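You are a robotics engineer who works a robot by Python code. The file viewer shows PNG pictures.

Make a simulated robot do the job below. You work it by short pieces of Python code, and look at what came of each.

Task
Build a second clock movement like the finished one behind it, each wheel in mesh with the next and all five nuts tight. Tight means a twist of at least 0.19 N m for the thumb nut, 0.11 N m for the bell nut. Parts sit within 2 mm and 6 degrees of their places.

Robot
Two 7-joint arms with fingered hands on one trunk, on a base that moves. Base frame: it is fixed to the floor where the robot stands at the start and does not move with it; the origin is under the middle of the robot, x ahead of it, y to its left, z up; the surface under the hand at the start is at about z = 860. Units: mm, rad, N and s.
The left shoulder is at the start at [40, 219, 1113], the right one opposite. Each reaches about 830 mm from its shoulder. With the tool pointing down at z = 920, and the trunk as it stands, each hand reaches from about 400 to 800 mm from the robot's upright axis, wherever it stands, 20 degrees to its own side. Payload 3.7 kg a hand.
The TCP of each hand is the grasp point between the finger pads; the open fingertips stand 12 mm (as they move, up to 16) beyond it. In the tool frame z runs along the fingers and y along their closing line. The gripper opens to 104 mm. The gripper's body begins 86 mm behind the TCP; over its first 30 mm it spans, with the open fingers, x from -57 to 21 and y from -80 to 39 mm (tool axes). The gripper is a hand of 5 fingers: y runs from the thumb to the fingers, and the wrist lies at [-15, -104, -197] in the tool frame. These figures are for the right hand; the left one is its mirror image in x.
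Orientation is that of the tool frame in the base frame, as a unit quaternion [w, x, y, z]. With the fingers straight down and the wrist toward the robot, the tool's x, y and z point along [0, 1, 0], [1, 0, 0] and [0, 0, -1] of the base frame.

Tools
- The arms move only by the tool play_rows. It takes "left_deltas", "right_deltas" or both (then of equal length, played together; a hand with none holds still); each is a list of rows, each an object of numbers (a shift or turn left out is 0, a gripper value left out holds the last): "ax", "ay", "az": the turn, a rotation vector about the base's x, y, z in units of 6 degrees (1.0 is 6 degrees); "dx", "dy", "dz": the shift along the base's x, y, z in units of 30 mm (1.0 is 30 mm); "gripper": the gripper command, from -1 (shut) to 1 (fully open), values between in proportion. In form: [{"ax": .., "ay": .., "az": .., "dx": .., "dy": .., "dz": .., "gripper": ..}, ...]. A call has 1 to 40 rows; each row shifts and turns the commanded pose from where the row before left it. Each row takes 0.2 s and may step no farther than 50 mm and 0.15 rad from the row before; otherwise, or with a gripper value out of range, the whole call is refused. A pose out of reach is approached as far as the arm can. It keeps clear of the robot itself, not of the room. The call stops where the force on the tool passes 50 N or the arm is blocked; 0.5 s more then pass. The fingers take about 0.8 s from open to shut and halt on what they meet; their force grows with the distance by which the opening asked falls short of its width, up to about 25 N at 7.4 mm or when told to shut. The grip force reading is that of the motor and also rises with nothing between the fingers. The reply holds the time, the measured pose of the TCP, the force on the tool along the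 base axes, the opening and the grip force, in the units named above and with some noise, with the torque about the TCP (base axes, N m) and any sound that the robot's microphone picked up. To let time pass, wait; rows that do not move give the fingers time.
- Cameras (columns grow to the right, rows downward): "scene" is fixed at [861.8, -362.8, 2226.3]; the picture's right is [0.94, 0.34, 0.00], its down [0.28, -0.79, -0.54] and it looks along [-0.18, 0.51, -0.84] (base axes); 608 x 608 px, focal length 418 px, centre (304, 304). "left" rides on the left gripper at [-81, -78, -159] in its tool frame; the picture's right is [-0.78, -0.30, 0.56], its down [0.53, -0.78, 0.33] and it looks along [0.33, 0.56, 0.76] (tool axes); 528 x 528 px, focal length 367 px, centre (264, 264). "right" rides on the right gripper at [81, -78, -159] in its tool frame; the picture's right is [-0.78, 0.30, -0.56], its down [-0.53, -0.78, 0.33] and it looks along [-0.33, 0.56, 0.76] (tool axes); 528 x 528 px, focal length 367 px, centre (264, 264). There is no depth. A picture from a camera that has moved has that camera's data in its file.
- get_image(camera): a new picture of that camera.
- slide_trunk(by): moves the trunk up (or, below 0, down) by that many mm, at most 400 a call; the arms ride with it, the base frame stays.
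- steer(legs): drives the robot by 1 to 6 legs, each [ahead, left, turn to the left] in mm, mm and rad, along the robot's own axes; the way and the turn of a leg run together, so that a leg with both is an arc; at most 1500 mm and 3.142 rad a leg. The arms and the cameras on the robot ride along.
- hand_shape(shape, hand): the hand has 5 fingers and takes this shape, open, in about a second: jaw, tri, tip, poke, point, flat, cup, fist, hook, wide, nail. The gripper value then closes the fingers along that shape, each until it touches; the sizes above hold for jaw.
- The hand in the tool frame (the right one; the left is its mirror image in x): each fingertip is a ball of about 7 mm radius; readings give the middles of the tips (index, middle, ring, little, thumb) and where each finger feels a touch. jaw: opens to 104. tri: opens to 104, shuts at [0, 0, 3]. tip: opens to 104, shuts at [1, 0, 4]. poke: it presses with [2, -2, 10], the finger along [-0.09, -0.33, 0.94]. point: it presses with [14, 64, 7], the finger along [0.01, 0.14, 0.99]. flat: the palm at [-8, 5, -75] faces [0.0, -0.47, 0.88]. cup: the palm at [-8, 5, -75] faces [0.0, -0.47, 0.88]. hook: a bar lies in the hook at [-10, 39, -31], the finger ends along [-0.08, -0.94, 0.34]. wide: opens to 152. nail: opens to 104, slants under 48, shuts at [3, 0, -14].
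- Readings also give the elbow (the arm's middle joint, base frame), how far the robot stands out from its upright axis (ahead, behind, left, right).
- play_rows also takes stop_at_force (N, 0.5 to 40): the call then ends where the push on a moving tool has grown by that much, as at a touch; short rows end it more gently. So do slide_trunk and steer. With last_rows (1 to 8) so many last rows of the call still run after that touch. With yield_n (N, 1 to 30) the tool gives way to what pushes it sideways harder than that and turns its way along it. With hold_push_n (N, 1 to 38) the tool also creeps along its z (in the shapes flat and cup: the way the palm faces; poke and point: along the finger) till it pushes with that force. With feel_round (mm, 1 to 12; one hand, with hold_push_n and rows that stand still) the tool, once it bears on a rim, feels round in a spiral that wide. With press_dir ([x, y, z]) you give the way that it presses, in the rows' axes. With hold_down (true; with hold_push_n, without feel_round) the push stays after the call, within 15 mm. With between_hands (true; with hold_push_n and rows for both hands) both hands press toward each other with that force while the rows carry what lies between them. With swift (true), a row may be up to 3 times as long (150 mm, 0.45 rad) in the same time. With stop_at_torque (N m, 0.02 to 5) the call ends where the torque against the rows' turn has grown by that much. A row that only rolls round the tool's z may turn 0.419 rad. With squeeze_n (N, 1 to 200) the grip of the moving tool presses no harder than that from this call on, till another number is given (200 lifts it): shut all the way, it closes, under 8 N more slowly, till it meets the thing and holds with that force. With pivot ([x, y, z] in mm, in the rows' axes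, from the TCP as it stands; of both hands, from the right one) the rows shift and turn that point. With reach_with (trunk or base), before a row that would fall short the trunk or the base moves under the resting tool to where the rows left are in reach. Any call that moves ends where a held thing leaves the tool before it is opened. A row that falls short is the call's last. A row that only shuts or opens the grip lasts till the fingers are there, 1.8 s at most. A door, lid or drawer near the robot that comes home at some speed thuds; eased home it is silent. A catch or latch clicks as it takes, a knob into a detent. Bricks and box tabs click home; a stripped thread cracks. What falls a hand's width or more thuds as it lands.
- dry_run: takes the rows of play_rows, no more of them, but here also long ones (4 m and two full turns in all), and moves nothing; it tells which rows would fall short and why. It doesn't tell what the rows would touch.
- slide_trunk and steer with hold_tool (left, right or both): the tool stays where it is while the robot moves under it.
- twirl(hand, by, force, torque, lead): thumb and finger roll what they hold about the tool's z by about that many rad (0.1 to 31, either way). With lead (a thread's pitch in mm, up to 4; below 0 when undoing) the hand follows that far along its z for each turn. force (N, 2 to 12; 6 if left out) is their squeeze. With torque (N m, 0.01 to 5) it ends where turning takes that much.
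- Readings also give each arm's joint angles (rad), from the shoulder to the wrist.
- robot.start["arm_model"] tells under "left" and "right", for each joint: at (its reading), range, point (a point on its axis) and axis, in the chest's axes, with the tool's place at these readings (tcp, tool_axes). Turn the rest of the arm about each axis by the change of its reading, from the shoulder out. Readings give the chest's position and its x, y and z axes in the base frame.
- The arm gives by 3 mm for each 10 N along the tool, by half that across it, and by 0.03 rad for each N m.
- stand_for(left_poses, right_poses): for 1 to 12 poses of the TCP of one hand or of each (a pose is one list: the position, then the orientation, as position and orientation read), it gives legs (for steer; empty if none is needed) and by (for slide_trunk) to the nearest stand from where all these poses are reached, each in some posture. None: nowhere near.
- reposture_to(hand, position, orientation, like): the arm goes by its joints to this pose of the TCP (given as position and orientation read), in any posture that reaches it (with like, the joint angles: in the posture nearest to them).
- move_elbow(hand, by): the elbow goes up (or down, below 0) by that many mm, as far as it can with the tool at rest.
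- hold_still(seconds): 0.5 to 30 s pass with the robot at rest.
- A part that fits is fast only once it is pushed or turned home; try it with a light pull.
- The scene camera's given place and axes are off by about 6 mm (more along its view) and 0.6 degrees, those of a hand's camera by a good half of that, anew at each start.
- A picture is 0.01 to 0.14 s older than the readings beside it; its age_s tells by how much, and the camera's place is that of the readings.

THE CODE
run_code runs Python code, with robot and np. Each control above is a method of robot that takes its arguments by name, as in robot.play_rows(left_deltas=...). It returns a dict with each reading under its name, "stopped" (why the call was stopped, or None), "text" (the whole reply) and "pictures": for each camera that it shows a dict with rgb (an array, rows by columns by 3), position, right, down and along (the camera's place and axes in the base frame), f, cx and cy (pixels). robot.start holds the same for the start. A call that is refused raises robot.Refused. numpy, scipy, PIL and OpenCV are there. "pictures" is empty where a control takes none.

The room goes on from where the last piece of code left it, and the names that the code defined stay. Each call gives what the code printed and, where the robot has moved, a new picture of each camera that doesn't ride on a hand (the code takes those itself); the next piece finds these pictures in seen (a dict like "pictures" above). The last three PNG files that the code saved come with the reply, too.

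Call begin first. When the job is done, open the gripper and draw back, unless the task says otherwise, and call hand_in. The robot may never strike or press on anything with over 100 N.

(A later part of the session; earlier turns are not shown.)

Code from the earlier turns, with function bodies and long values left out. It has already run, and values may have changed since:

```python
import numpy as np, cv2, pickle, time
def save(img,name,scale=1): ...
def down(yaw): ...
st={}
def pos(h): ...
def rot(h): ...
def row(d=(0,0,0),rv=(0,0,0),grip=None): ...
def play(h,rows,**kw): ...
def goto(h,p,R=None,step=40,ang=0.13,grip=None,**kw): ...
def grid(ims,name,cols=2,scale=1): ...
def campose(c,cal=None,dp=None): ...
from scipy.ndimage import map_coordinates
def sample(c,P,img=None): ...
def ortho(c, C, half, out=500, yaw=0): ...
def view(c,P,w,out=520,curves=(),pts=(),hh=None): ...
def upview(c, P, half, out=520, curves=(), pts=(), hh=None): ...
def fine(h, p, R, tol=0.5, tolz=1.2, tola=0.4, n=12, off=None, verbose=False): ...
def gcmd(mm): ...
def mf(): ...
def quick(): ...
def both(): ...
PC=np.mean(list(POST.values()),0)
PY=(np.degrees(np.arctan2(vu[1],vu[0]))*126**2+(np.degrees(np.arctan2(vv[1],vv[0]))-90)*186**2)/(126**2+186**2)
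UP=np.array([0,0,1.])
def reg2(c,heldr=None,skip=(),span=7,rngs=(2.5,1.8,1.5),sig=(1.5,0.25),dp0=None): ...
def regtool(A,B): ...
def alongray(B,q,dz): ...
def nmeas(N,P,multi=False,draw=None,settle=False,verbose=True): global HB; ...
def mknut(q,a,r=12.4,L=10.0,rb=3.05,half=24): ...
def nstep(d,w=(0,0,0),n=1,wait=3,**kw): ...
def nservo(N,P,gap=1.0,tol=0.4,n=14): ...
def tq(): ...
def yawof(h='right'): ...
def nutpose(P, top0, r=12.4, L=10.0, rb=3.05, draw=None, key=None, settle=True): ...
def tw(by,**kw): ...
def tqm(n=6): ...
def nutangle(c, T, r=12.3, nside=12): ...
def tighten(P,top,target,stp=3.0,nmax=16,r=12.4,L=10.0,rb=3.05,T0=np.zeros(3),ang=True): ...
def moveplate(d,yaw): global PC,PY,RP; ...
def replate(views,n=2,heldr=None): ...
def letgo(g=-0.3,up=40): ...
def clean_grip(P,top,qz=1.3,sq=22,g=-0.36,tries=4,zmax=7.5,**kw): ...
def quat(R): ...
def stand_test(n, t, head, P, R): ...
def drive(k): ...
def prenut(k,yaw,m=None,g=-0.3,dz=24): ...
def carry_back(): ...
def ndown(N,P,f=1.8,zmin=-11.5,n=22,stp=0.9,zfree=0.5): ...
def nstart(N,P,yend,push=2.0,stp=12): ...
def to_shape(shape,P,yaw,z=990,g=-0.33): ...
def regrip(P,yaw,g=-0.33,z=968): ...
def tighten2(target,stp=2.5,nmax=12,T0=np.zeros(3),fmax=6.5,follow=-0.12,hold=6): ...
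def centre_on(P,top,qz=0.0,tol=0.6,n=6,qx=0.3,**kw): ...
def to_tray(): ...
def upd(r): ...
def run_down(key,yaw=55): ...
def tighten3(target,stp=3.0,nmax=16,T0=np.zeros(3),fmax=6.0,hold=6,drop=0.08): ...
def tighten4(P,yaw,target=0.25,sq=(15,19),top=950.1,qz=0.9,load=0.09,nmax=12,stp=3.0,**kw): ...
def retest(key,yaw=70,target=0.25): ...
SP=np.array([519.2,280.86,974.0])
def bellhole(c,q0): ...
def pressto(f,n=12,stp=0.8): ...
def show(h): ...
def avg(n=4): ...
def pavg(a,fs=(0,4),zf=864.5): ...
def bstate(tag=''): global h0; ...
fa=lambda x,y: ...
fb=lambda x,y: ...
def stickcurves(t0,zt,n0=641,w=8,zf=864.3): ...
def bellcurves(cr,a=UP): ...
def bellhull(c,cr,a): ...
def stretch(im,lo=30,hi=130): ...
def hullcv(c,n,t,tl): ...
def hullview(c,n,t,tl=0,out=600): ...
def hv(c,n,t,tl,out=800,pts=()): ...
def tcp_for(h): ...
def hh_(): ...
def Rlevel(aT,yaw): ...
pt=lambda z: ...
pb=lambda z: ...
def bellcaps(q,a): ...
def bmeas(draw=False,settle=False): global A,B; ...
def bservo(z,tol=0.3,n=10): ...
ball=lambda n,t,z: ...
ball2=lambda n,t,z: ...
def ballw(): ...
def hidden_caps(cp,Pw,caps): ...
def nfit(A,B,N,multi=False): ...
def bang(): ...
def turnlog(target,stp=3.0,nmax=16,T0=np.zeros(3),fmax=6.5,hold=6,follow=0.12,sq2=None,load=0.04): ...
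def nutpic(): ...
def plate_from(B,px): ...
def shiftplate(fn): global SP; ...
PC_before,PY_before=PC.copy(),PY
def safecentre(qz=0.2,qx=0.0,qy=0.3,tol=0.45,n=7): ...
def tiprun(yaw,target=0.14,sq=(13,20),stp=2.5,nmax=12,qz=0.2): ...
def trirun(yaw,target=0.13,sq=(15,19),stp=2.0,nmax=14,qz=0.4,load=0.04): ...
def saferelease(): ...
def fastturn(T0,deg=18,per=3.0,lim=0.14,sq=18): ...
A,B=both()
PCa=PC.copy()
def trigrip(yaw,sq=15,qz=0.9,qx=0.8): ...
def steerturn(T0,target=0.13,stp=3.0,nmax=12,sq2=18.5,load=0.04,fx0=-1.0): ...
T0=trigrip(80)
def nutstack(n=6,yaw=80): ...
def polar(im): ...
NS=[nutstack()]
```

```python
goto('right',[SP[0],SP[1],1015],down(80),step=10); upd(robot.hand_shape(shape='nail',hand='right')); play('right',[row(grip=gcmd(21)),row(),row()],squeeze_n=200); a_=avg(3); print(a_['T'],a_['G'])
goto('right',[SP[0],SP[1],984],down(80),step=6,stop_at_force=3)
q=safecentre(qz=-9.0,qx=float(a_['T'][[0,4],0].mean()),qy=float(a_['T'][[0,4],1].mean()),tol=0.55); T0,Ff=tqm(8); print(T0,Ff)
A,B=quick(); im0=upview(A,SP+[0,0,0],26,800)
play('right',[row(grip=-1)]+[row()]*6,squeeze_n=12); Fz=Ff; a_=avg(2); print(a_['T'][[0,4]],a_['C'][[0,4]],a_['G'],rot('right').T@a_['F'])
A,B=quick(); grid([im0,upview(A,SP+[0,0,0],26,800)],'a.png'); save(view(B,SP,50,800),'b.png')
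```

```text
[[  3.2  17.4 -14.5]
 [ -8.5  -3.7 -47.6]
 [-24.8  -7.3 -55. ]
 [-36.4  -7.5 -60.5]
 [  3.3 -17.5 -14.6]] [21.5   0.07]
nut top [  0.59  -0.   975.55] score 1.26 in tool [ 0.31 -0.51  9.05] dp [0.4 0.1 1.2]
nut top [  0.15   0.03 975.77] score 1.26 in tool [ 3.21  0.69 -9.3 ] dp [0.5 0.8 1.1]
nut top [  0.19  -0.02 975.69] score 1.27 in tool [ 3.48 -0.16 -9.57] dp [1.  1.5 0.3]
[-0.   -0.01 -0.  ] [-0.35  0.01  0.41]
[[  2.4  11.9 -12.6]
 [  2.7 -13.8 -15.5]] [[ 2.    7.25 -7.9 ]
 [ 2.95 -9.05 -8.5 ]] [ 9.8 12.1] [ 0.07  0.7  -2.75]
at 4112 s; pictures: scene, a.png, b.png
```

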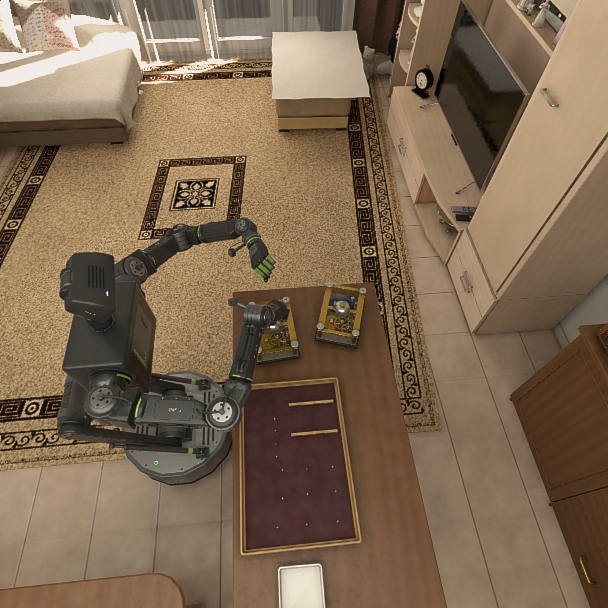

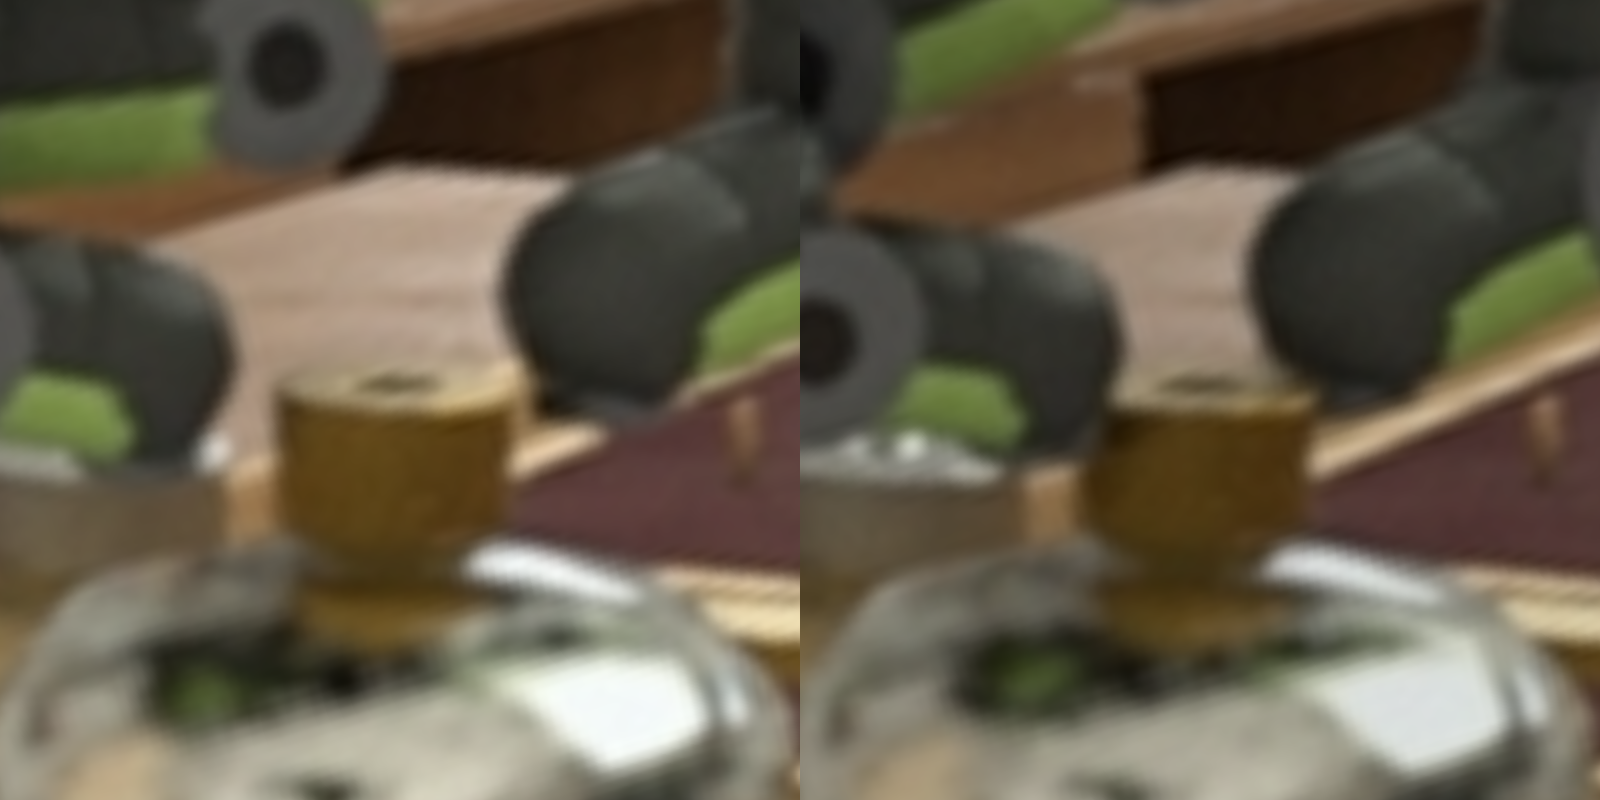

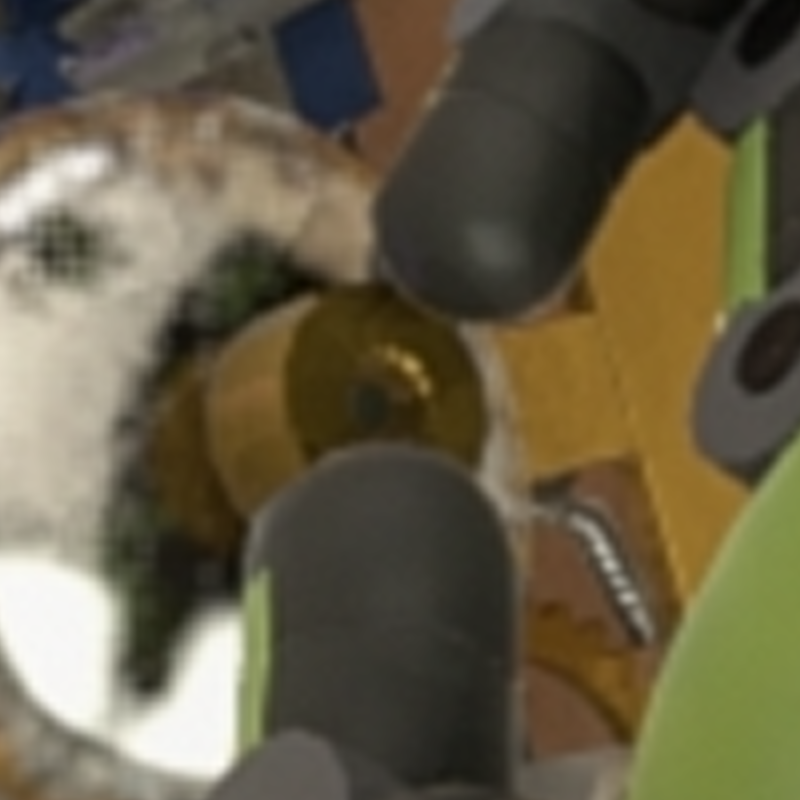

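```python
def nailrelease():
    ft=np.array(st['right_fingertips'])
    if ft[0,1]<9 or ft[4,1]>-9: print('popped: rising shut'); play('right',[row(),row()],squeeze_n=2); play('right',[row([0,0,2])]*7,stop_at_force=8)
    play('right',[row(grip=gcmd(21)),row()],squeeze_n=200)
def nailturn(T0,q,target=0.135,stp=3.0,nmax=12,sq2=19,load=0.03):
    best=0; up=False; Ft=rot('right').T@mf()
    for i in range(nmax):
        R=rot('right'); w=np.array([0,0,np.radians(-stp)]); cor=R[:,1]*np.clip(0.12*Ft[1],-.4,.4)-np.cross(w,R@q)
        rr=play('right',[row(cor,w)]+[row()]*1)
        T_,F=tqm(4); tz=(T_-T0*.5-np.cross(rot('right')@q,F)/1000)[2]; ft=np.array(st['right_fingertips']); Ft=rot('right').T@F
        print('yaw %.1f Tz %.3f'%(yawof(),tz),'Ftool',Ft,'gf',st['right_finger_force'],ft[[0,4]].tolist(),[st['right_touch'][j] for j in (0,4)])
        if rr['stopped'] or np.linalg.norm(Ft[:2])>6 or ft[0,1]-ft[4,1]<21 or tz<best-0.08: print('slip or side force'); return False
        best=max(best,tz)
        if tz>load and not up: play('right',[row()],squeeze_n=sq2); up=True
        if tz>target:
            T_,F=tqm(12); th=(T_-T0*.5-np.cross(rot('right')@q,F)/1000)[2]; print('  held Tz %.3f'%th,rot('right').T@F,st['right_touch'])
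            if th>target-0.005: A,B=quick(); save(upview(A,SP+[0,0,-2],26,900),'b.png'); return True
    return False
nailrelease(); q=safecentre(qz=-10.4,qx=2.8,qy=-0.3,tol=0.55); T0,Ff=tqm(8); print(T0,Ff)
play('right',[row(grip=-1)]+[row()]*6,squeeze_n=13); print(st['right_fingertips'],st['right_touch'],rot('right').T@mf())
print(nailturn(T0,q)); nailrelease()
```

```text
nut top [  0.28   0.01 975.65] score 1.25 in tool [ 3.48 -0.12 -9.42] dp [-0.1  0.8  1. ]
nut top [  0.26   0.04 975.62] score 1.28 in tool [ 3.46 -0.12 -9.48] dp [-0.1  0.9  1.1]
nut top [  0.21  -0.03 975.67] score 1.26 in tool [ 2.87 -0.46 -9.9 ] dp [-0.4  1.9  1.1]
[ 0.01 -0.    0.  ] [ 0.29 -0.12  0.12]
[[2.5, 11.9, -12.8], [-7.8, -2.4, -56.6], [-24.6, -4.5, -63.8], [-36.2, -5.7, -70.2], [2.8, -13.7, -15.4]] [[1.8, 7.4, -8.1], None, None, None, [2.1, -8.8, -9.4]] [-0.22 -0.13 -1.54]
yaw 77.1 Tz 0.009 Ftool [-1.25 -1.69 -1.  ] gf 13.3 [[2.5, 11.9, -12.8], [1.9, -13.9, -15.3]] [[0.5, 7.4, -7.9], [0.9, -9.4, -7.9]]
yaw 74.3 Tz 0.046 Ftool [-0.22  1.39 -1.26] gf 13.3 [[2.5, 11.9, -12.8], [1.1, -13.8, -15.5]] [[0.7, 6.7, -7.3], [0.9, -9.4, -7.9]]
yaw 71.1 Tz 0.038 Ftool [-2.79  1.55 -2.62] gf 19.0 [[4.6, 11.6, -12.6], [2.6, -14.2, -14.7]] [[2.4, 5.7, -7.0], [2.4, -8.3, -8.4]]
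yaw 68.3 Tz 0.076 Ftool [-2.53 -0.77 -1.49] gf 19.0 [[5.1, 10.8, -13.5], [2.6, -14.2, -14.7]] [[2.8, 7.4, -7.3], [0.7, -9.0, -7.3]]
yaw 65.5 Tz 0.103 Ftool [-3.37 -0.18 -2.73] gf 18.9 [[5.2, 11.8, -12.8], [2.6, -14.2, -14.7]] [[2.1, 7.1, -7.5], [2.5, -8.7, -8.1]]
yaw 62.5 Tz 0.136 Ftool [-3.8  -0.69 -3.24] gf 19.0 [[5.0, 11.4, -13.3], [5.3, -14.3, -15.4]] [[3.2, 7.1, -7.2], [4.0, -9.6, -8.1]]
  held Tz 0.098 [-3.87 -0.43 -3.14] [[2.2, 7.0, -7.4], None, None, None, [2.6, -8.8, -7.9]]
yaw 59.7 Tz 0.102 Ftool [-2.95 -0.57 -2.69] gf 18.8 [[5.2, 11.1, -12.2], [3.5, -13.0, -14.9]] [[2.4, 6.4, -6.7], [3.1, -9.2, -7.7]]
yaw 56.3 Tz 0.100 Ftool [-2.8  -0.4  -3.21] gf 19.2 [[5.2, 11.1, -12.2], [3.5, -13.0, -14.9]] [[2.7, 7.5, -7.2], [1.8, -9.1, -7.5]]
yaw 53.4 Tz -0.072 Ftool [ 1.96  0.   -4.37] gf 18.8 [[4.0, 11.1, -13.2], [4.4, -13.4, -15.3]] [[1.2, 5.7, -6.7], [0.8, -9.0, -6.8]]
slip or side force
False
at 4147 s; pictures: scene
```

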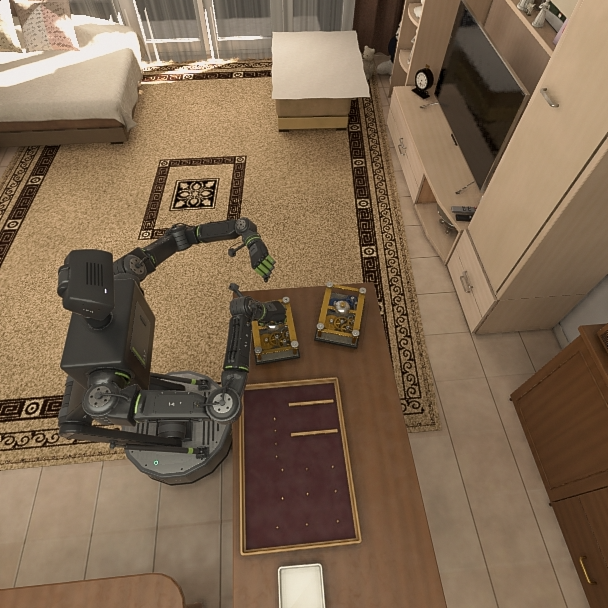

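```python
def nailgrip(yaw,sq=13,qz=-10.4,qx=2.8):
    if pos('right')[2]<980: play('right',[row([0,0,4])]*4,stop_at_force=4)
    goto('right',[SP[0],SP[1],984]-down(yaw)@[qx,0,0],down(yaw),step=8,ang=0.1)
    q=safecentre(qz=qz,qx=qx,qy=-0.3,tol=0.55); T0,Ff=tqm(10); print(T0,Ff)
    play('right',[row(grip=-1)]+[row()]*6,squeeze_n=sq); print(st['right_fingertips'],st['right_touch'],rot('right').T@mf()); return T0,q
T0,q=nailgrip(80,sq=15,qx=3.2)
print(nailturn(T0,q,target=0.135,sq2=200,load=0.02,nmax=12)); nailrelease()
```

```text
nut top [  0.36   0.08 975.63] score 1.25 in tool [ 2.59 -2.05  9.08] dp [1.8 0.4 0.2]
nut top [  0.28   0.08 975.67] score 1.28 in tool [  3.73  -0.27 -10.75] dp [0.9 1.4 0.6]
[ 0.01 -0.01  0.  ] [ 0.03 -0.16 -0.  ]
[[3.9, 11.4, -13.0], [-8.1, -1.9, -58.9], [-24.9, -5.2, -64.9], [-36.5, -5.8, -70.3], [1.2, -14.2, -15.5]] [[3.9, 7.4, -7.8], None, None, None, [2.2, -8.9, -8.9]] [-0.76  0.22 -1.63]
yaw 76.8 Tz 0.047 Ftool [ 0.87 -0.05 -3.21] gf 14.9 [[3.9, 11.4, -13.0], [1.2, -14.2, -15.5]] [[3.5, 6.7, -8.6], [2.2, -8.6, -8.5]]
yaw 74.3 Tz 0.110 Ftool [-0.46  0.84 -3.17] gf 25.4 [[2.5, 10.3, -13.4], [1.2, -14.2, -15.5]] [[2.5, 6.0, -7.0], [3.3, -9.3, -7.7]]
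yaw 70.9 Tz 0.081 Ftool [ 0.58 -0.27 -4.13] gf 24.8 [[2.5, 10.3, -13.4], [1.2, -14.2, -15.5]] [[2.5, 6.4, -6.8], [3.2, -9.6, -8.3]]
yaw 67.7 Tz 0.088 Ftool [ 0.23  0.96 -3.92] gf 25.0 [[2.5, 10.3, -13.4], [1.2, -14.2, -15.5]] [[3.5, 6.2, -6.6], [2.0, -9.5, -8.0]]
yaw 65.0 Tz 0.086 Ftool [-1.68  1.2  -4.55] gf 24.8 [[2.5, 10.3, -13.4], [1.0, -14.7, -15.1]] [[3.7, 5.5, -7.2], [2.1, -9.3, -8.7]]
yaw 61.6 Tz 0.118 Ftool [-3.17  1.18 -4.91] gf 24.7 [[2.5, 10.3, -13.4], [1.0, -14.7, -15.1]] [[4.3, 6.0, -7.3], [3.6, -9.1, -7.8]]
yaw 58.8 Tz 0.089 Ftool [-5.17  1.   -5.21] gf 24.7 [[2.5, 10.3, -13.4], [1.0, -14.7, -15.1]] [[4.7, 6.6, -7.5], [4.8, -9.7, -8.1]]
yaw 55.9 Tz 0.117 Ftool [-4.26 -0.34 -5.95] gf 24.4 [[3.4, 10.2, -13.1], [1.0, -14.7, -15.1]] [[6.8, 6.1, -7.0], [4.7, -9.6, -8.6]]
yaw 52.9 Tz 0.118 Ftool [-5.9  -0.56 -5.49] gf 24.9 [[3.4, 10.2, -13.1], [1.0, -14.7, -15.1]] [[4.7, 6.2, -7.1], [5.6, -9.6, -7.6]]
yaw 50.0 Tz 0.137 Ftool [-7.2  -0.14 -5.62] gf 25.5 [[3.4, 10.2, -13.1], [1.0, -14.7, -15.1]] [[6.4, 5.9, -7.1], [4.9, -9.5, -7.4]]
slip or side force
False
at 4179 s; pictures: scene
```

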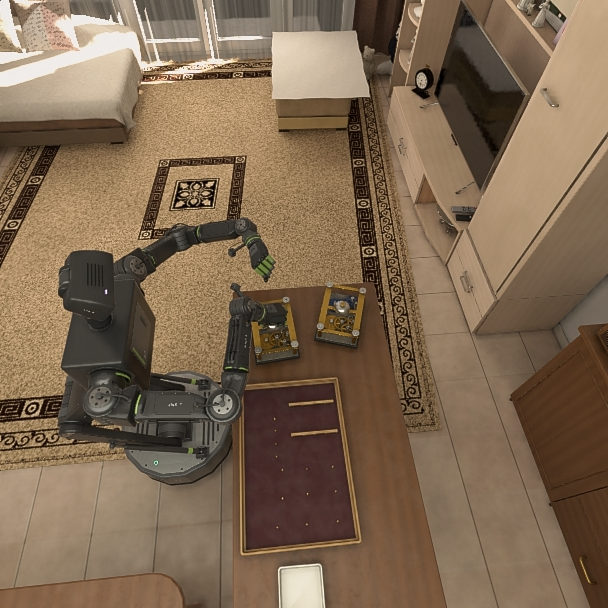

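```python
def angstack():
    if pos('right')[2]<990: play('right',[row([0,0,4])]*7,stop_at_force=4)
    goto('right',[SP[0],SP[1],1012],down(80),step=8,ang=0.1); upd(robot.hand_shape(shape='tri',hand='right'))
    NS.append(nutstack(5)); grid([stretch(polar(s),30,220)[40:160] for s in NS],'b.png',1); grid([stretch(s,30,220) for s in NS[-4:]],'a.png',min(4,len(NS)))
    goto('right',[SP[0],SP[1],1012],down(80),step=8); upd(robot.hand_shape(shape='nail',hand='right')); play('right',[row(grip=gcmd(21)),row(),row()],squeeze_n=200)
angstack(); A,B=both(); PCa=PC.copy(); shiftplate(lambda:replate([A,B],n=1)); print(PC-PCa,PC-PC_before)
```

```text
plate moved [ 0.58  0.38 -0.07] cams [[0.1, 0.1, 0.5, -0.0, -0.1, 0.0], [-0.1, -0.1, 0.2, -0.0, 0.0, -0.0]]
PC [525.28 308.54 952.  ] PY 30.01636644855374 SP [524.79 308.41 974.  ]
[0.58 0.38 0.  ] [ 5.59 27.54  0.  ]
at 4200 s; pictures: scene, b.png, a.png
```

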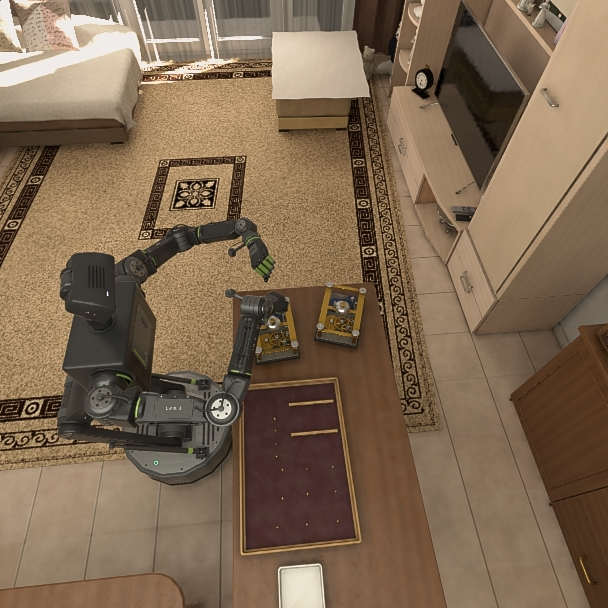

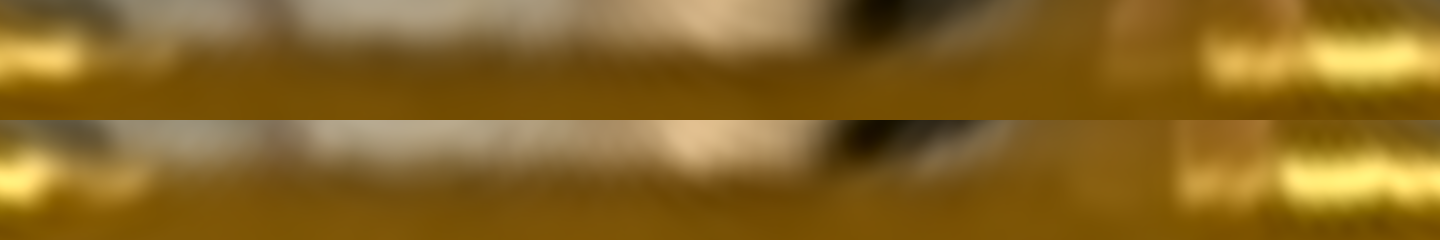

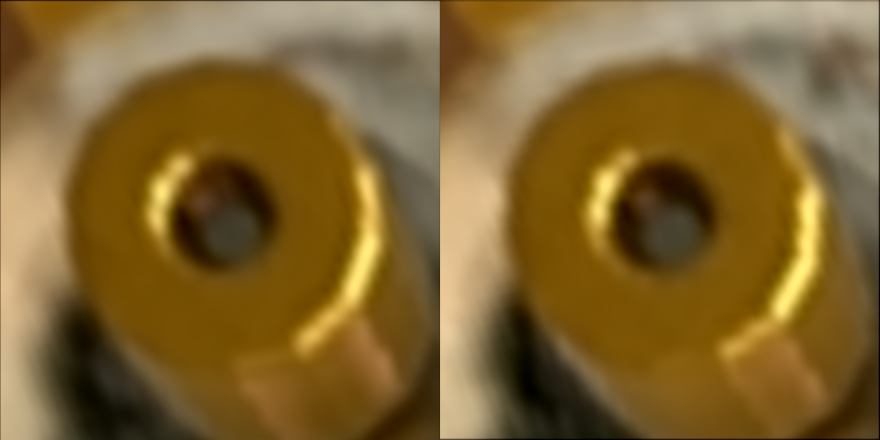

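```python
def nailturn(T0,q,target=0.15,stp=3.0,nmax=14,sq2=200,load=0.02):
    best=0; up=False; Ft=rot('right').T@mf(); F=mf(); log=[]
    for i in range(nmax):
        R=rot('right'); w=np.array([0,0,np.radians(-stp)]); cor=R[:,1]*np.clip(0.12*Ft[1],-.4,.4)-R[:,0]*np.clip(0.12*Ft[0],-.5,.5)-np.cross(w,R@q)
        rr=play('right',[row(cor,w)]+[row()]*1)
        T_,F=tqm(5); tz=(T_-T0*.5-np.cross(rot('right')@q,F)/1000)[2]; ft=np.array(st['right_fingertips']); Ft=rot('right').T@F; log.append(tz)
        print('yaw %.1f Tz %.3f'%(yawof(),tz),'Ftool',Ft,'gf',st['right_finger_force'],ft[[0,4]].tolist(),[st['right_touch'][j] for j in (0,4)])
        if rr['stopped'] or np.linalg.norm(Ft[:2])>6.5 or ft[0,1]-ft[4,1]<21 or tz<best-0.08: print('slip or side force'); return False
        best=max(best,tz)
        if tz>load and not up: play('right',[row()],squeeze_n=sq2); up=True
        if tz>target:
            T_,F=tqm(14); th=(T_-T0*.5-np.cross(rot('right')@q,F)/1000)[2]; print('  held Tz %.3f'%th,rot('right').T@F,st['right_touch'])
            if th>target-0.005: A,B=quick(); save(upview(A,SP+[0,0,-2],26,900),'b.png'); return True
    return False
T0,q=nailgrip(75,sq=15,qx=2.8)
print(nailturn(T0,q)); nailrelease()
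```

```text
nut top [  0.35   0.02 975.7 ] score 1.27 in tool [ 3.29 -0.78  9.37] dp [1.1 0.8 0.8]
nut top [  0.19  -0.03 975.69] score 1.25 in tool [ 3.09 -0.38 -9.98] dp [1.2 1.9 1.5]
[ 0.01  0.01 -0.01] [ 0.04  0.09 -0.18]
[[2.7, 11.8, -14.1], [-9.0, -5.0, -52.5], [-24.6, -7.3, -59.1], [-37.2, -8.5, -64.4], [2.2, -13.7, -15.1]] [[2.9, 7.4, -8.9], None, None, None, [1.8, -8.6, -9.1]] [ 0.01 -0.08 -1.71]
yaw 71.8 Tz 0.025 Ftool [ 0.97 -0.19 -3.43] gf 4.8 [[2.7, 11.8, -14.1], [2.2, -13.7, -15.1]] [[2.9, 7.3, -8.9], [2.6, -9.1, -8.9]]
yaw 68.9 Tz 0.042 Ftool [-0.44  0.87 -3.59] gf 25.4 [[4.5, 12.1, -13.5], [1.7, -14.0, -15.0]] [[2.2, 6.8, -7.4], [2.2, -8.9, -8.1]]
yaw 66.2 Tz 0.062 Ftool [-0.34 -2.9  -3.51] gf 24.9 [[4.5, 12.1, -13.5], [1.4, -14.2, -15.4]] [[0.8, 6.5, -7.6], [0.7, -9.1, -7.8]]
yaw 63.3 Tz 0.113 Ftool [-2.54 -1.74 -4.31] gf 24.7 [[4.5, 12.1, -13.5], [1.4, -14.2, -15.4]] [[2.0, 6.7, -7.8], [0.6, -8.2, -8.8]]
yaw 60.2 Tz 0.112 Ftool [-3.49 -0.75 -3.72] gf 25.1 [[3.5, 11.8, -12.8], [2.3, -14.2, -15.2]] [[3.1, 6.3, -7.0], [0.9, -8.0, -8.2]]
yaw 57.2 Tz 0.141 Ftool [-4.04 -2.91 -5.26] gf 25.0 [[3.3, 11.1, -14.6], [2.3, -14.2, -15.2]] [[3.8, 7.4, -7.1], [3.4, -9.1, -7.4]]
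yaw 54.0 Tz 0.134 Ftool [-6.86 -0.86 -5.37] gf 25.5 [[3.3, 11.1, -14.6], [2.3, -14.2, -15.2]] [[4.3, 6.8, -7.3], [3.2, -9.3, -8.0]]
slip or side force
False
at 4228 s; pictures: scene
```

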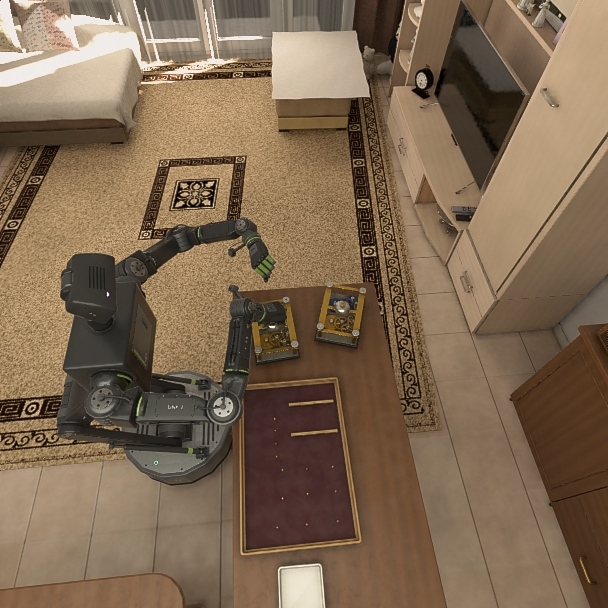

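```python
def nailturn(T0,q,target=0.15,stp=3.0,nmax=14,sq2=200,load=0.02):
    best=0; up=False; Ft=rot('right').T@mf(); F=mf(); log=[]
    for i in range(nmax):
        R=rot('right'); w=np.array([0,0,np.radians(-stp)]); cor=R[:,1]*np.clip(0.12*Ft[1],-.4,.4)+R[:,0]*np.clip(0.15*Ft[0],-.6,.6)+UP*np.clip(0.1*(-Ft[2]-2.5),-.2,.3)-np.cross(w,R@q)
        rr=play('right',[row(cor,w)]+[row()]*1)
        T_,F=tqm(5); tz=(T_-T0*.5-np.cross(rot('right')@q,F)/1000)[2]; ft=np.array(st['right_fingertips']); Ft=rot('right').T@F; log.append(tz)
        print('yaw %.1f Tz %.3f'%(yawof(),tz),'Ftool',Ft,'gf',st['right_finger_force'],ft[[0,4]].tolist(),[st['right_touch'][j] for j in (0,4)])
        if rr['stopped'] or np.linalg.norm(Ft[:2])>6.5 or ft[0,1]-ft[4,1]<21 or tz<best-0.08: print('slip or side force'); return False
        best=max(best,tz)
        if tz>load and not up: play('right',[row()],squeeze_n=sq2); up=True
        if tz>target:
            T_,F=tqm(14); th=(T_-T0*.5-np.cross(rot('right')@q,F)/1000)[2]; print('  held Tz %.3f'%th,rot('right').T@F,st['right_touch'])
            if th>target-0.005: A,B=quick(); save(upview(A,SP+[0,0,-2],26,900),'b.png'); return True
    return False
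T0,q=nailgrip(72,sq=15,qx=2.8)
print(nailturn(T0,q)); nailrelease()
```

```text
nut top [  0.52  -0.08 975.68] score 1.24 in tool [ 1.78 -0.83  9.07] dp [ 2.   2.2 -0.1]
nut top [  0.14   0.02 975.86] score 1.25 in tool [ 2.7  -1.5  -9.83] dp [ 1.5  0.8 -0. ]
nut top [  0.21   0.04 975.68] score 1.26 in tool [  3.16  -0.92 -10.7 ] dp [1.4 1.5 1.5]
nut top [  0.21   0.12 975.74] score 1.27 in tool [  3.3   -0.26 -10.98] dp [0.6 1.  0.3]
[ 0.   -0.01  0.  ] [-0.08  0.31  0.01]
[[4.8, 12.0, -12.4], [-8.6, -2.4, -58.3], [-25.1, -6.6, -65.3], [-35.5, -5.7, -70.0], [4.4, -14.4, -14.8]] [[5.0, 6.8, -7.6], None, None, None, [4.2, -8.7, -9.9]] [-1.3   0.41 -0.83]
yaw 69.0 Tz -0.037 Ftool [-2.09 -1.77 -1.23] gf 14.8 [[4.8, 12.0, -12.4], [3.0, -13.4, -15.7]] [[5.2, 7.5, -7.9], [2.9, -8.8, -10.4]]
yaw 66.0 Tz 0.030 Ftool [-1.22  0.3  -2.46] gf 15.0 [[4.8, 12.0, -12.4], [3.2, -14.1, -14.6]] [[5.1, 7.6, -8.1], [3.2, -9.0, -10.3]]
yaw 62.8 Tz 0.089 Ftool [-0.85  2.18 -3.21] gf 24.0 [[4.0, 11.6, -12.5], [2.8, -13.8, -15.3]] [[2.1, 7.3, -7.0], [1.9, -8.9, -8.3]]
yaw 60.0 Tz 0.113 Ftool [-0.81  1.81 -3.31] gf 24.7 [[4.0, 11.6, -12.5], [3.4, -14.7, -14.3]] [[3.0, 7.4, -6.9], [2.8, -9.8, -9.2]]
yaw 56.8 Tz 0.084 Ftool [-0.64  2.52 -1.63] gf 25.1 [[4.4, 10.8, -12.7], [3.4, -14.7, -14.3]] [[2.0, 7.0, -7.0], [3.1, -8.7, -8.4]]
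yaw 54.0 Tz 0.126 Ftool [-1.36  1.34 -3.17] gf 25.6 [[4.4, 10.8, -12.7], [3.4, -14.7, -14.3]] [[3.5, 6.8, -7.4], [4.7, -9.3, -8.6]]
yaw 51.0 Tz 0.111 Ftool [-2.73 -0.14 -1.75] gf 24.9 [[4.4, 10.8, -12.7], [3.4, -14.7, -14.3]] [[5.3, 7.2, -6.8], [4.3, -9.3, -9.1]]
yaw 47.9 Tz 0.100 Ftool [-2.43  0.4  -1.7 ] gf 24.9 [[4.4, 10.8, -12.7], [4.1, -13.5, -15.0]] [[5.9, 6.4, -6.5], [6.0, -9.1, -7.9]]
yaw 44.8 Tz 0.099 Ftool [-3.    0.   -1.94] gf 24.9 [[4.4, 10.8, -12.7], [3.3, -13.7, -14.1]] [[7.1, 6.3, -7.4], [6.3, -9.4, -7.5]]
yaw 42.2 Tz 0.141 Ftool [-3.59 -2.39 -4.02] gf 24.8 [[4.4, 10.8, -12.7], [3.3, -14.4, -15.4]] [[4.8, 6.4, -7.0], [5.0, -9.0, -8.5]]
yaw 38.8 Tz 0.142 Ftool [-1.74 -1.6  -3.92] gf 25.7 [[4.4, 10.8, -12.7], [3.3, -14.4, -15.4]] [[4.6, 5.8, -6.9], [5.4, -9.0, -8.1]]
yaw 35.9 Tz 0.121 Ftool [-3.33 -1.75 -3.69] gf 25.2 [[4.4, 10.8, -12.7], [3.3, -14.4, -15.4]] [[5.6, 6.8, -6.1], [6.4, -8.6, -7.9]]
yaw 32.6 Tz 0.099 Ftool [-4.08 -2.4  -3.99] gf 25.5 [[4.4, 10.8, -12.7], [3.3, -14.4, -15.4]] [[7.5, 6.1, -5.8], [6.4, -9.5, -8.1]]
yaw 29.8 Tz 0.112 Ftool [-2.45  0.3  -1.5 ] gf 24.9 [[4.4, 10.8, -12.7], [3.3, -14.4, -15.4]] [[6.9, 5.8, -5.9], [7.2, -10.0, -8.5]]
False
at 4272 s; pictures: scene
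```

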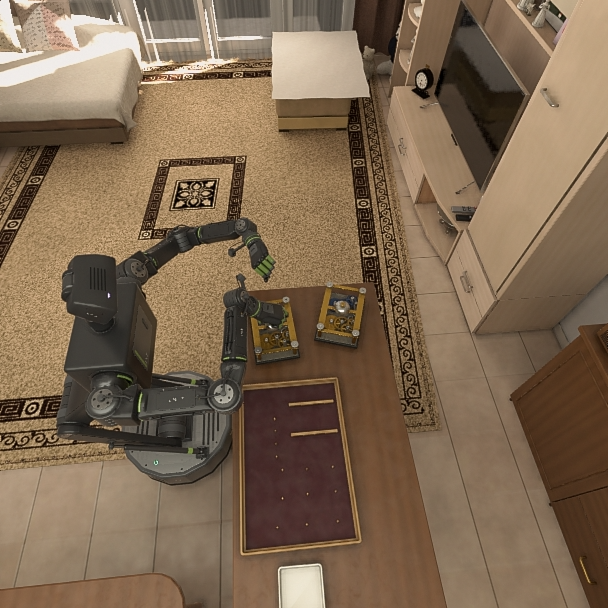

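```python
angstack(); A,B=both(); PCa=PC.copy(); shiftplate(lambda:replate([A,B],n=1)); print(PC-PCa,PC-PC_before)
```

```text
plate moved [-0.97 -0.06  0.17] cams [[-0.2, -0.0, 0.4, -0.1, -0.1, -0.0], [0.2, 0.0, 0.2, 0.0, -0.0, -0.0]]
PC [524.31 308.48 952.  ] PY 30.183975728188177 SP [523.82 308.35 974.  ]
[-0.97 -0.06  0.  ] [ 4.62 27.49  0.  ]
at 4292 s; pictures: scene, b.png, a.png
```

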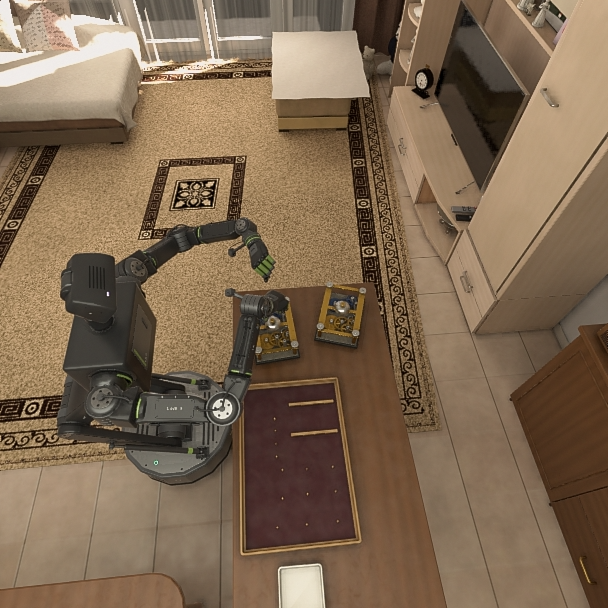

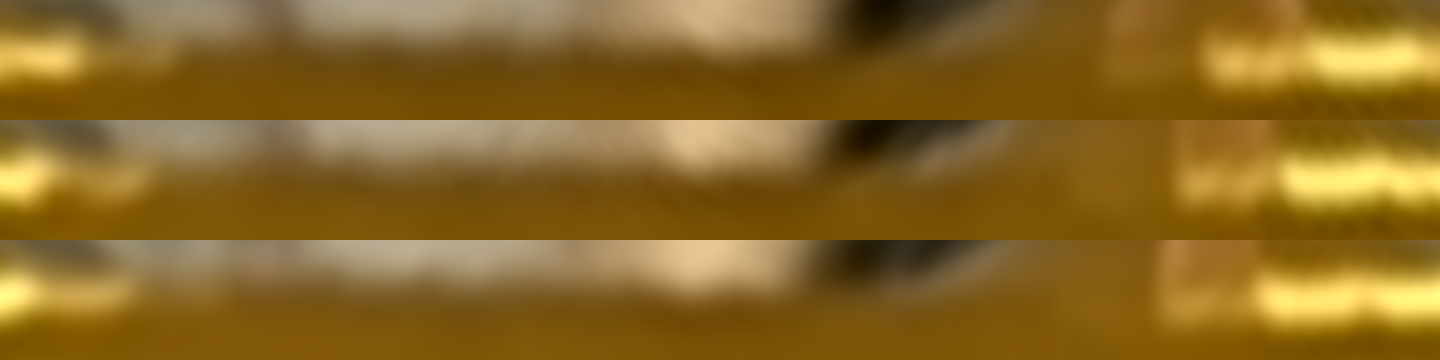

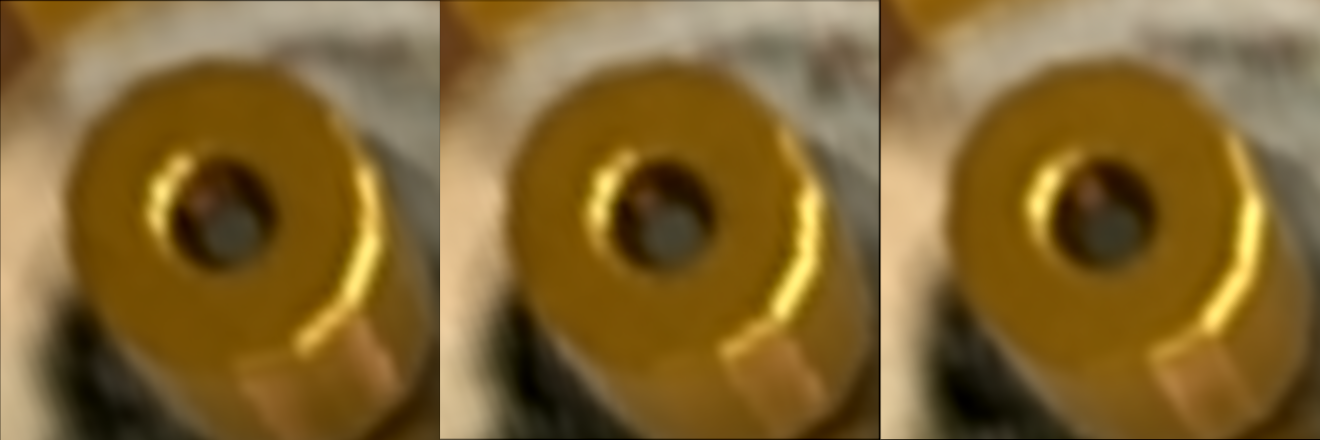

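```python
def nailturn(T0,q,target=0.15,stp=3.0,nmax=14,sq2=200,load=0.02,kx=0.0):
    global FR_
    best=0; up=False; Ft=rot('right').T@mf(); F=mf(); FR_=[]
    for i in range(nmax):
        R=rot('right'); w=np.array([0,0,np.radians(-stp)]); cor=R[:,1]*np.clip(0.12*Ft[1],-.4,.4)+R[:,0]*np.clip(kx*Ft[0],-.6,.6)+UP*np.clip(0.1*(-Ft[2]-3.5),-.2,.3)-np.cross(w,R@q)
        rr=play('right',[row(cor,w)]+[row()]*1)
        T_,F=tqm(5); tz=(T_-T0*.5-np.cross(rot('right')@q,F)/1000)[2]; ft=np.array(st['right_fingertips']); Ft=rot('right').T@F; A,B=quick(); FR_.append((A,B,yawof(),tz))
        print('yaw %.1f Tz %.3f'%(yawof(),tz),'Ftool',Ft,'gf',st['right_finger_force'],ft[[0,4]].tolist(),[st['right_touch'][j] for j in (0,4)])
        if rr['stopped'] or np.linalg.norm(Ft[:2])>7 or ft[0,1]-ft[4,1]<21 or tz<best-0.08: print('slip or side force'); return False
        best=max(best,tz)
        if tz>load and not up: play('right',[row()],squeeze_n=sq2); up=True
        if tz>target:
            T_,F=tqm(14); th=(T_-T0*.5-np.cross(rot('right')@q,F)/1000)[2]; print('  held Tz %.3f'%th,rot('right').T@F,st['right_touch'])
            if th>target-0.005: return True
    return False
def showframes():
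    o=[];l=[]
    for A,B,y,tz in FR_:
        qt=B['rR'].T@(np.array([SP[0],SP[1],975.4])-B['rp']); hr=(qt+[0,0,3],qt+[0,0,6],10.5); reg2(B,hr); reg2(A,hr,span=5)
        im=stretch(ortho(B,[SP[0]+.4,SP[1]+.3,975.4],15,300,PY-30),15,150); cv2.putText(im,'%.0f %.3f'%(y,tz),(5,20),0,0.6,(255,255,255),2); o.append(im)
        l.append(stretch(upview(A,SP+[0.4,0.3,-3],11,300,hh=7),30,170))
    grid(o,'a.png',6); grid(l,'b.png',6)
T0,q=nailgrip(80,sq=15,qx=2.3)
print(nailturn(T0,q,nmax=12,kx=0.05)); nailrelease(); showframes()
```

```text
nut top [  0.4   -0.   975.62] score 1.27 in tool [ 2.92 -2.52  8.77] dp [0.8 2.  0.7]
nut top [  0.33  -0.02 975.62] score 1.26 in tool [ 1.37  0.57 -9.95] dp [1.7 1.  2.1]
nut top [  0.2    0.01 975.66] score 1.26 in tool [ 1.76 -0.33 -9.33] dp [1.3 1.2 0.4]
nut top [  0.19   0.03 975.6 ] score 1.26 in tool [  2.57  -0.26 -10.72] dp [ 0.5  2.2 -0.4]
[ 0.   -0.01  0.01] [-0.14  0.15  0.23]
[[3.2, 12.4, -12.4], [-9.3, -2.9, -57.9], [-24.6, -5.5, -64.3], [-37.7, -4.7, -70.2], [1.9, -13.5, -15.6]] [[1.4, 6.9, -7.9], None, None, None, [2.1, -9.1, -8.8]] [ 0.2   0.34 -1.26]
yaw 77.1 Tz 0.002 Ftool [ 0.19  0.29 -3.74] gf 15.2 [[8.1, 10.8, -13.1], [3.0, -14.0, -14.7]] [[6.8, 5.7, -7.8], [3.7, -9.4, -9.5]]
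yaw 73.9 Tz 0.039 Ftool [-2.8   0.12 -4.55] gf 15.4 [[9.1, 10.7, -13.1], [3.0, -14.0, -14.7]] [[7.3, 6.6, -7.1], [3.7, -8.9, -8.4]]
yaw 71.7 Tz 0.093 Ftool [-1.02  1.64 -5.14] gf 24.5 [[3.3, 10.3, -14.4], [3.7, -14.0, -14.8]] [[2.5, 7.2, -7.9], [4.1, -8.8, -8.7]]
yaw 68.1 Tz 0.065 Ftool [-3.03 -1.24 -5.29] gf 24.8 [[3.3, 10.3, -14.4], [4.3, -14.0, -14.4]] [[5.1, 6.1, -7.9], [4.7, -8.9, -8.0]]
yaw 65.5 Tz 0.072 Ftool [-2.64 -1.86 -5.7 ] gf 25.1 [[3.3, 10.3, -14.4], [4.3, -14.0, -14.4]] [[3.7, 6.0, -7.7], [3.7, -10.7, -7.8]]
yaw 62.6 Tz 0.095 Ftool [-0.32 -0.13 -3.3 ] gf 24.5 [[3.3, 10.3, -14.4], [3.0, -14.4, -15.1]] [[3.2, 6.0, -8.8], [3.3, -10.3, -7.8]]
yaw 59.5 Tz 0.099 Ftool [-1.12 -0.07 -3.52] gf 25.3 [[3.3, 10.3, -14.4], [2.1, -13.6, -14.0]] [[2.2, 5.8, -7.5], [2.9, -9.9, -8.0]]
yaw 56.2 Tz 0.083 Ftool [ 0.85  1.47 -2.59] gf 24.9 [[3.3, 10.3, -14.4], [2.1, -13.6, -14.0]] [[3.1, 6.1, -8.1], [2.2, -8.4, -8.3]]
yaw 53.5 Tz 0.094 Ftool [-0.33 -0.39 -4.62] gf 25.1 [[3.3, 10.3, -14.4], [2.1, -13.6, -14.0]] [[3.7, 6.5, -8.1], [1.9, -9.1, -8.3]]
yaw 50.2 Tz 0.054 Ftool [-2.8  -1.79 -5.07] gf 25.0 [[4.7, 11.0, -13.3], [2.8, -13.8, -14.9]] [[4.8, 6.2, -9.0], [3.7, -8.9, -8.5]]
yaw 47.5 Tz 0.117 Ftool [-2.74 -2.99 -5.09] gf 24.5 [[4.7, 11.0, -13.3], [1.4, -13.6, -14.1]] [[4.7, 5.4, -7.9], [4.9, -8.6, -8.3]]
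yaw 44.5 Tz 0.132 Ftool [-3.5  -1.17 -4.7 ] gf 25.5 [[4.7, 11.0, -13.3], [1.4, -13.6, -14.1]] [[6.5, 6.6, -7.4], [5.1, -9.1, -6.6]]
False
at 4331 s; pictures: scene, a.png, b.png
```

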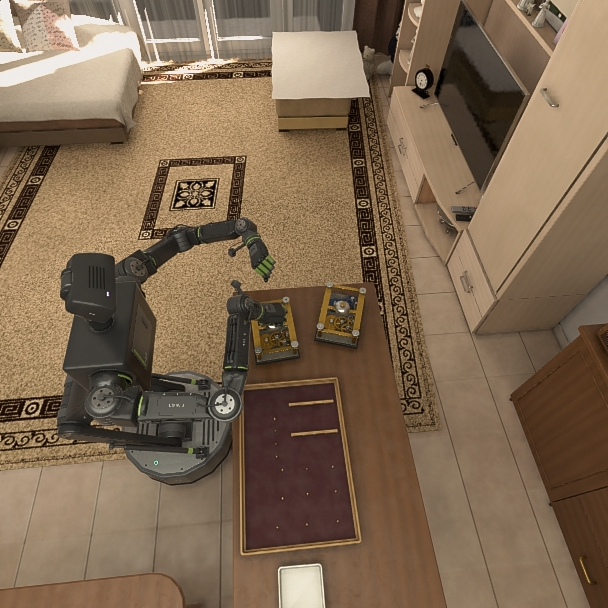

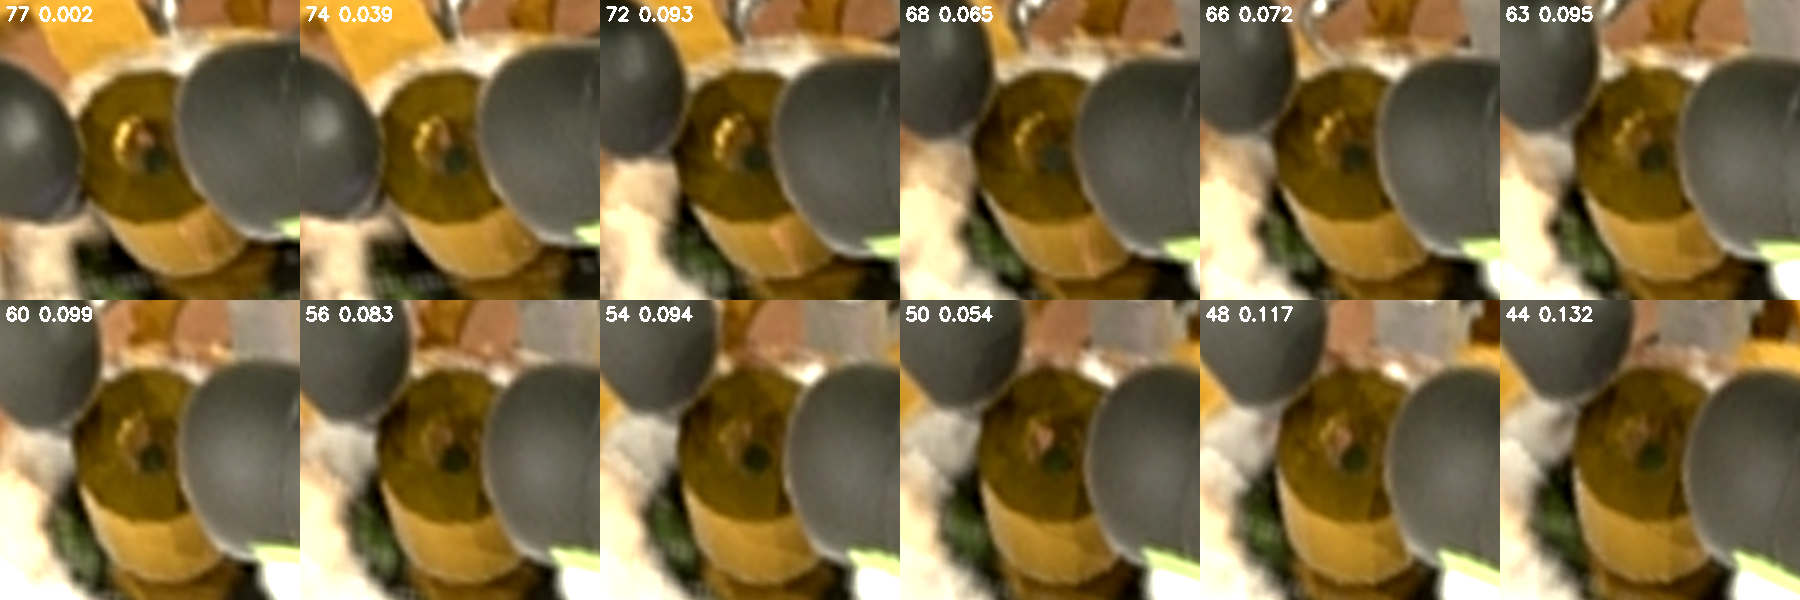

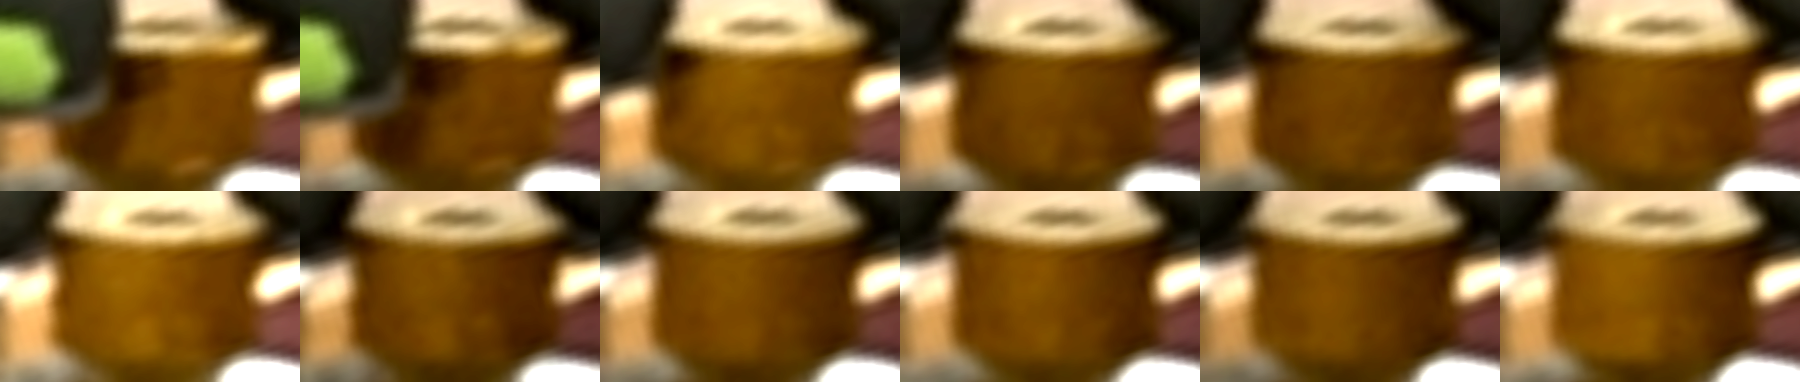

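```python
def unwrap(c,a0,a1,z0=-1.5,z1=-7,n=900,m=40):
    th=np.radians(np.linspace(a0,a1,n)); z=np.linspace(z0,z1,m); C=np.array([SP[0]+.4,SP[1]+.3,975.4])
    P=C+np.stack([np.broadcast_to(7.9*np.cos(th),(m,n)),np.broadcast_to(7.9*np.sin(th),(m,n)),np.broadcast_to(z[:,None],(m,n))],-1); return sample(c,P)
def hp(im):
    g=np.log(im.mean(-1)+5).mean(0); g=g-cv2.GaussianBlur(g[None],(0,0),60)[0]; return np.repeat(np.clip(128+g*1500,0,255)[None,:,None],3,2).repeat(22,0)
cpB=campose(FR_[0][1])[0]-SP; cpA=campose(FR_[0][0])[0]-SP; aB_=np.degrees(np.arctan2(cpB[1],cpB[0])); aA_=np.degrees(np.arctan2(cpA[1],cpA[0])); print(aB_,aA_)
save(np.vstack([np.vstack([stretch(unwrap(B,aB_-85,aB_+55),30,150),hp(unwrap(B,aB_-85,aB_+55))]) for A,B,y,tz in FR_]),'a.png')
save(np.vstack([hp(unwrap(A,aA_-60,aA_+60)) for A,B,y,tz in FR_]),'b.png')
```

```text
-147.0284074052352 140.16835364201017
at 4331 s; pictures: a.png, b.png
```

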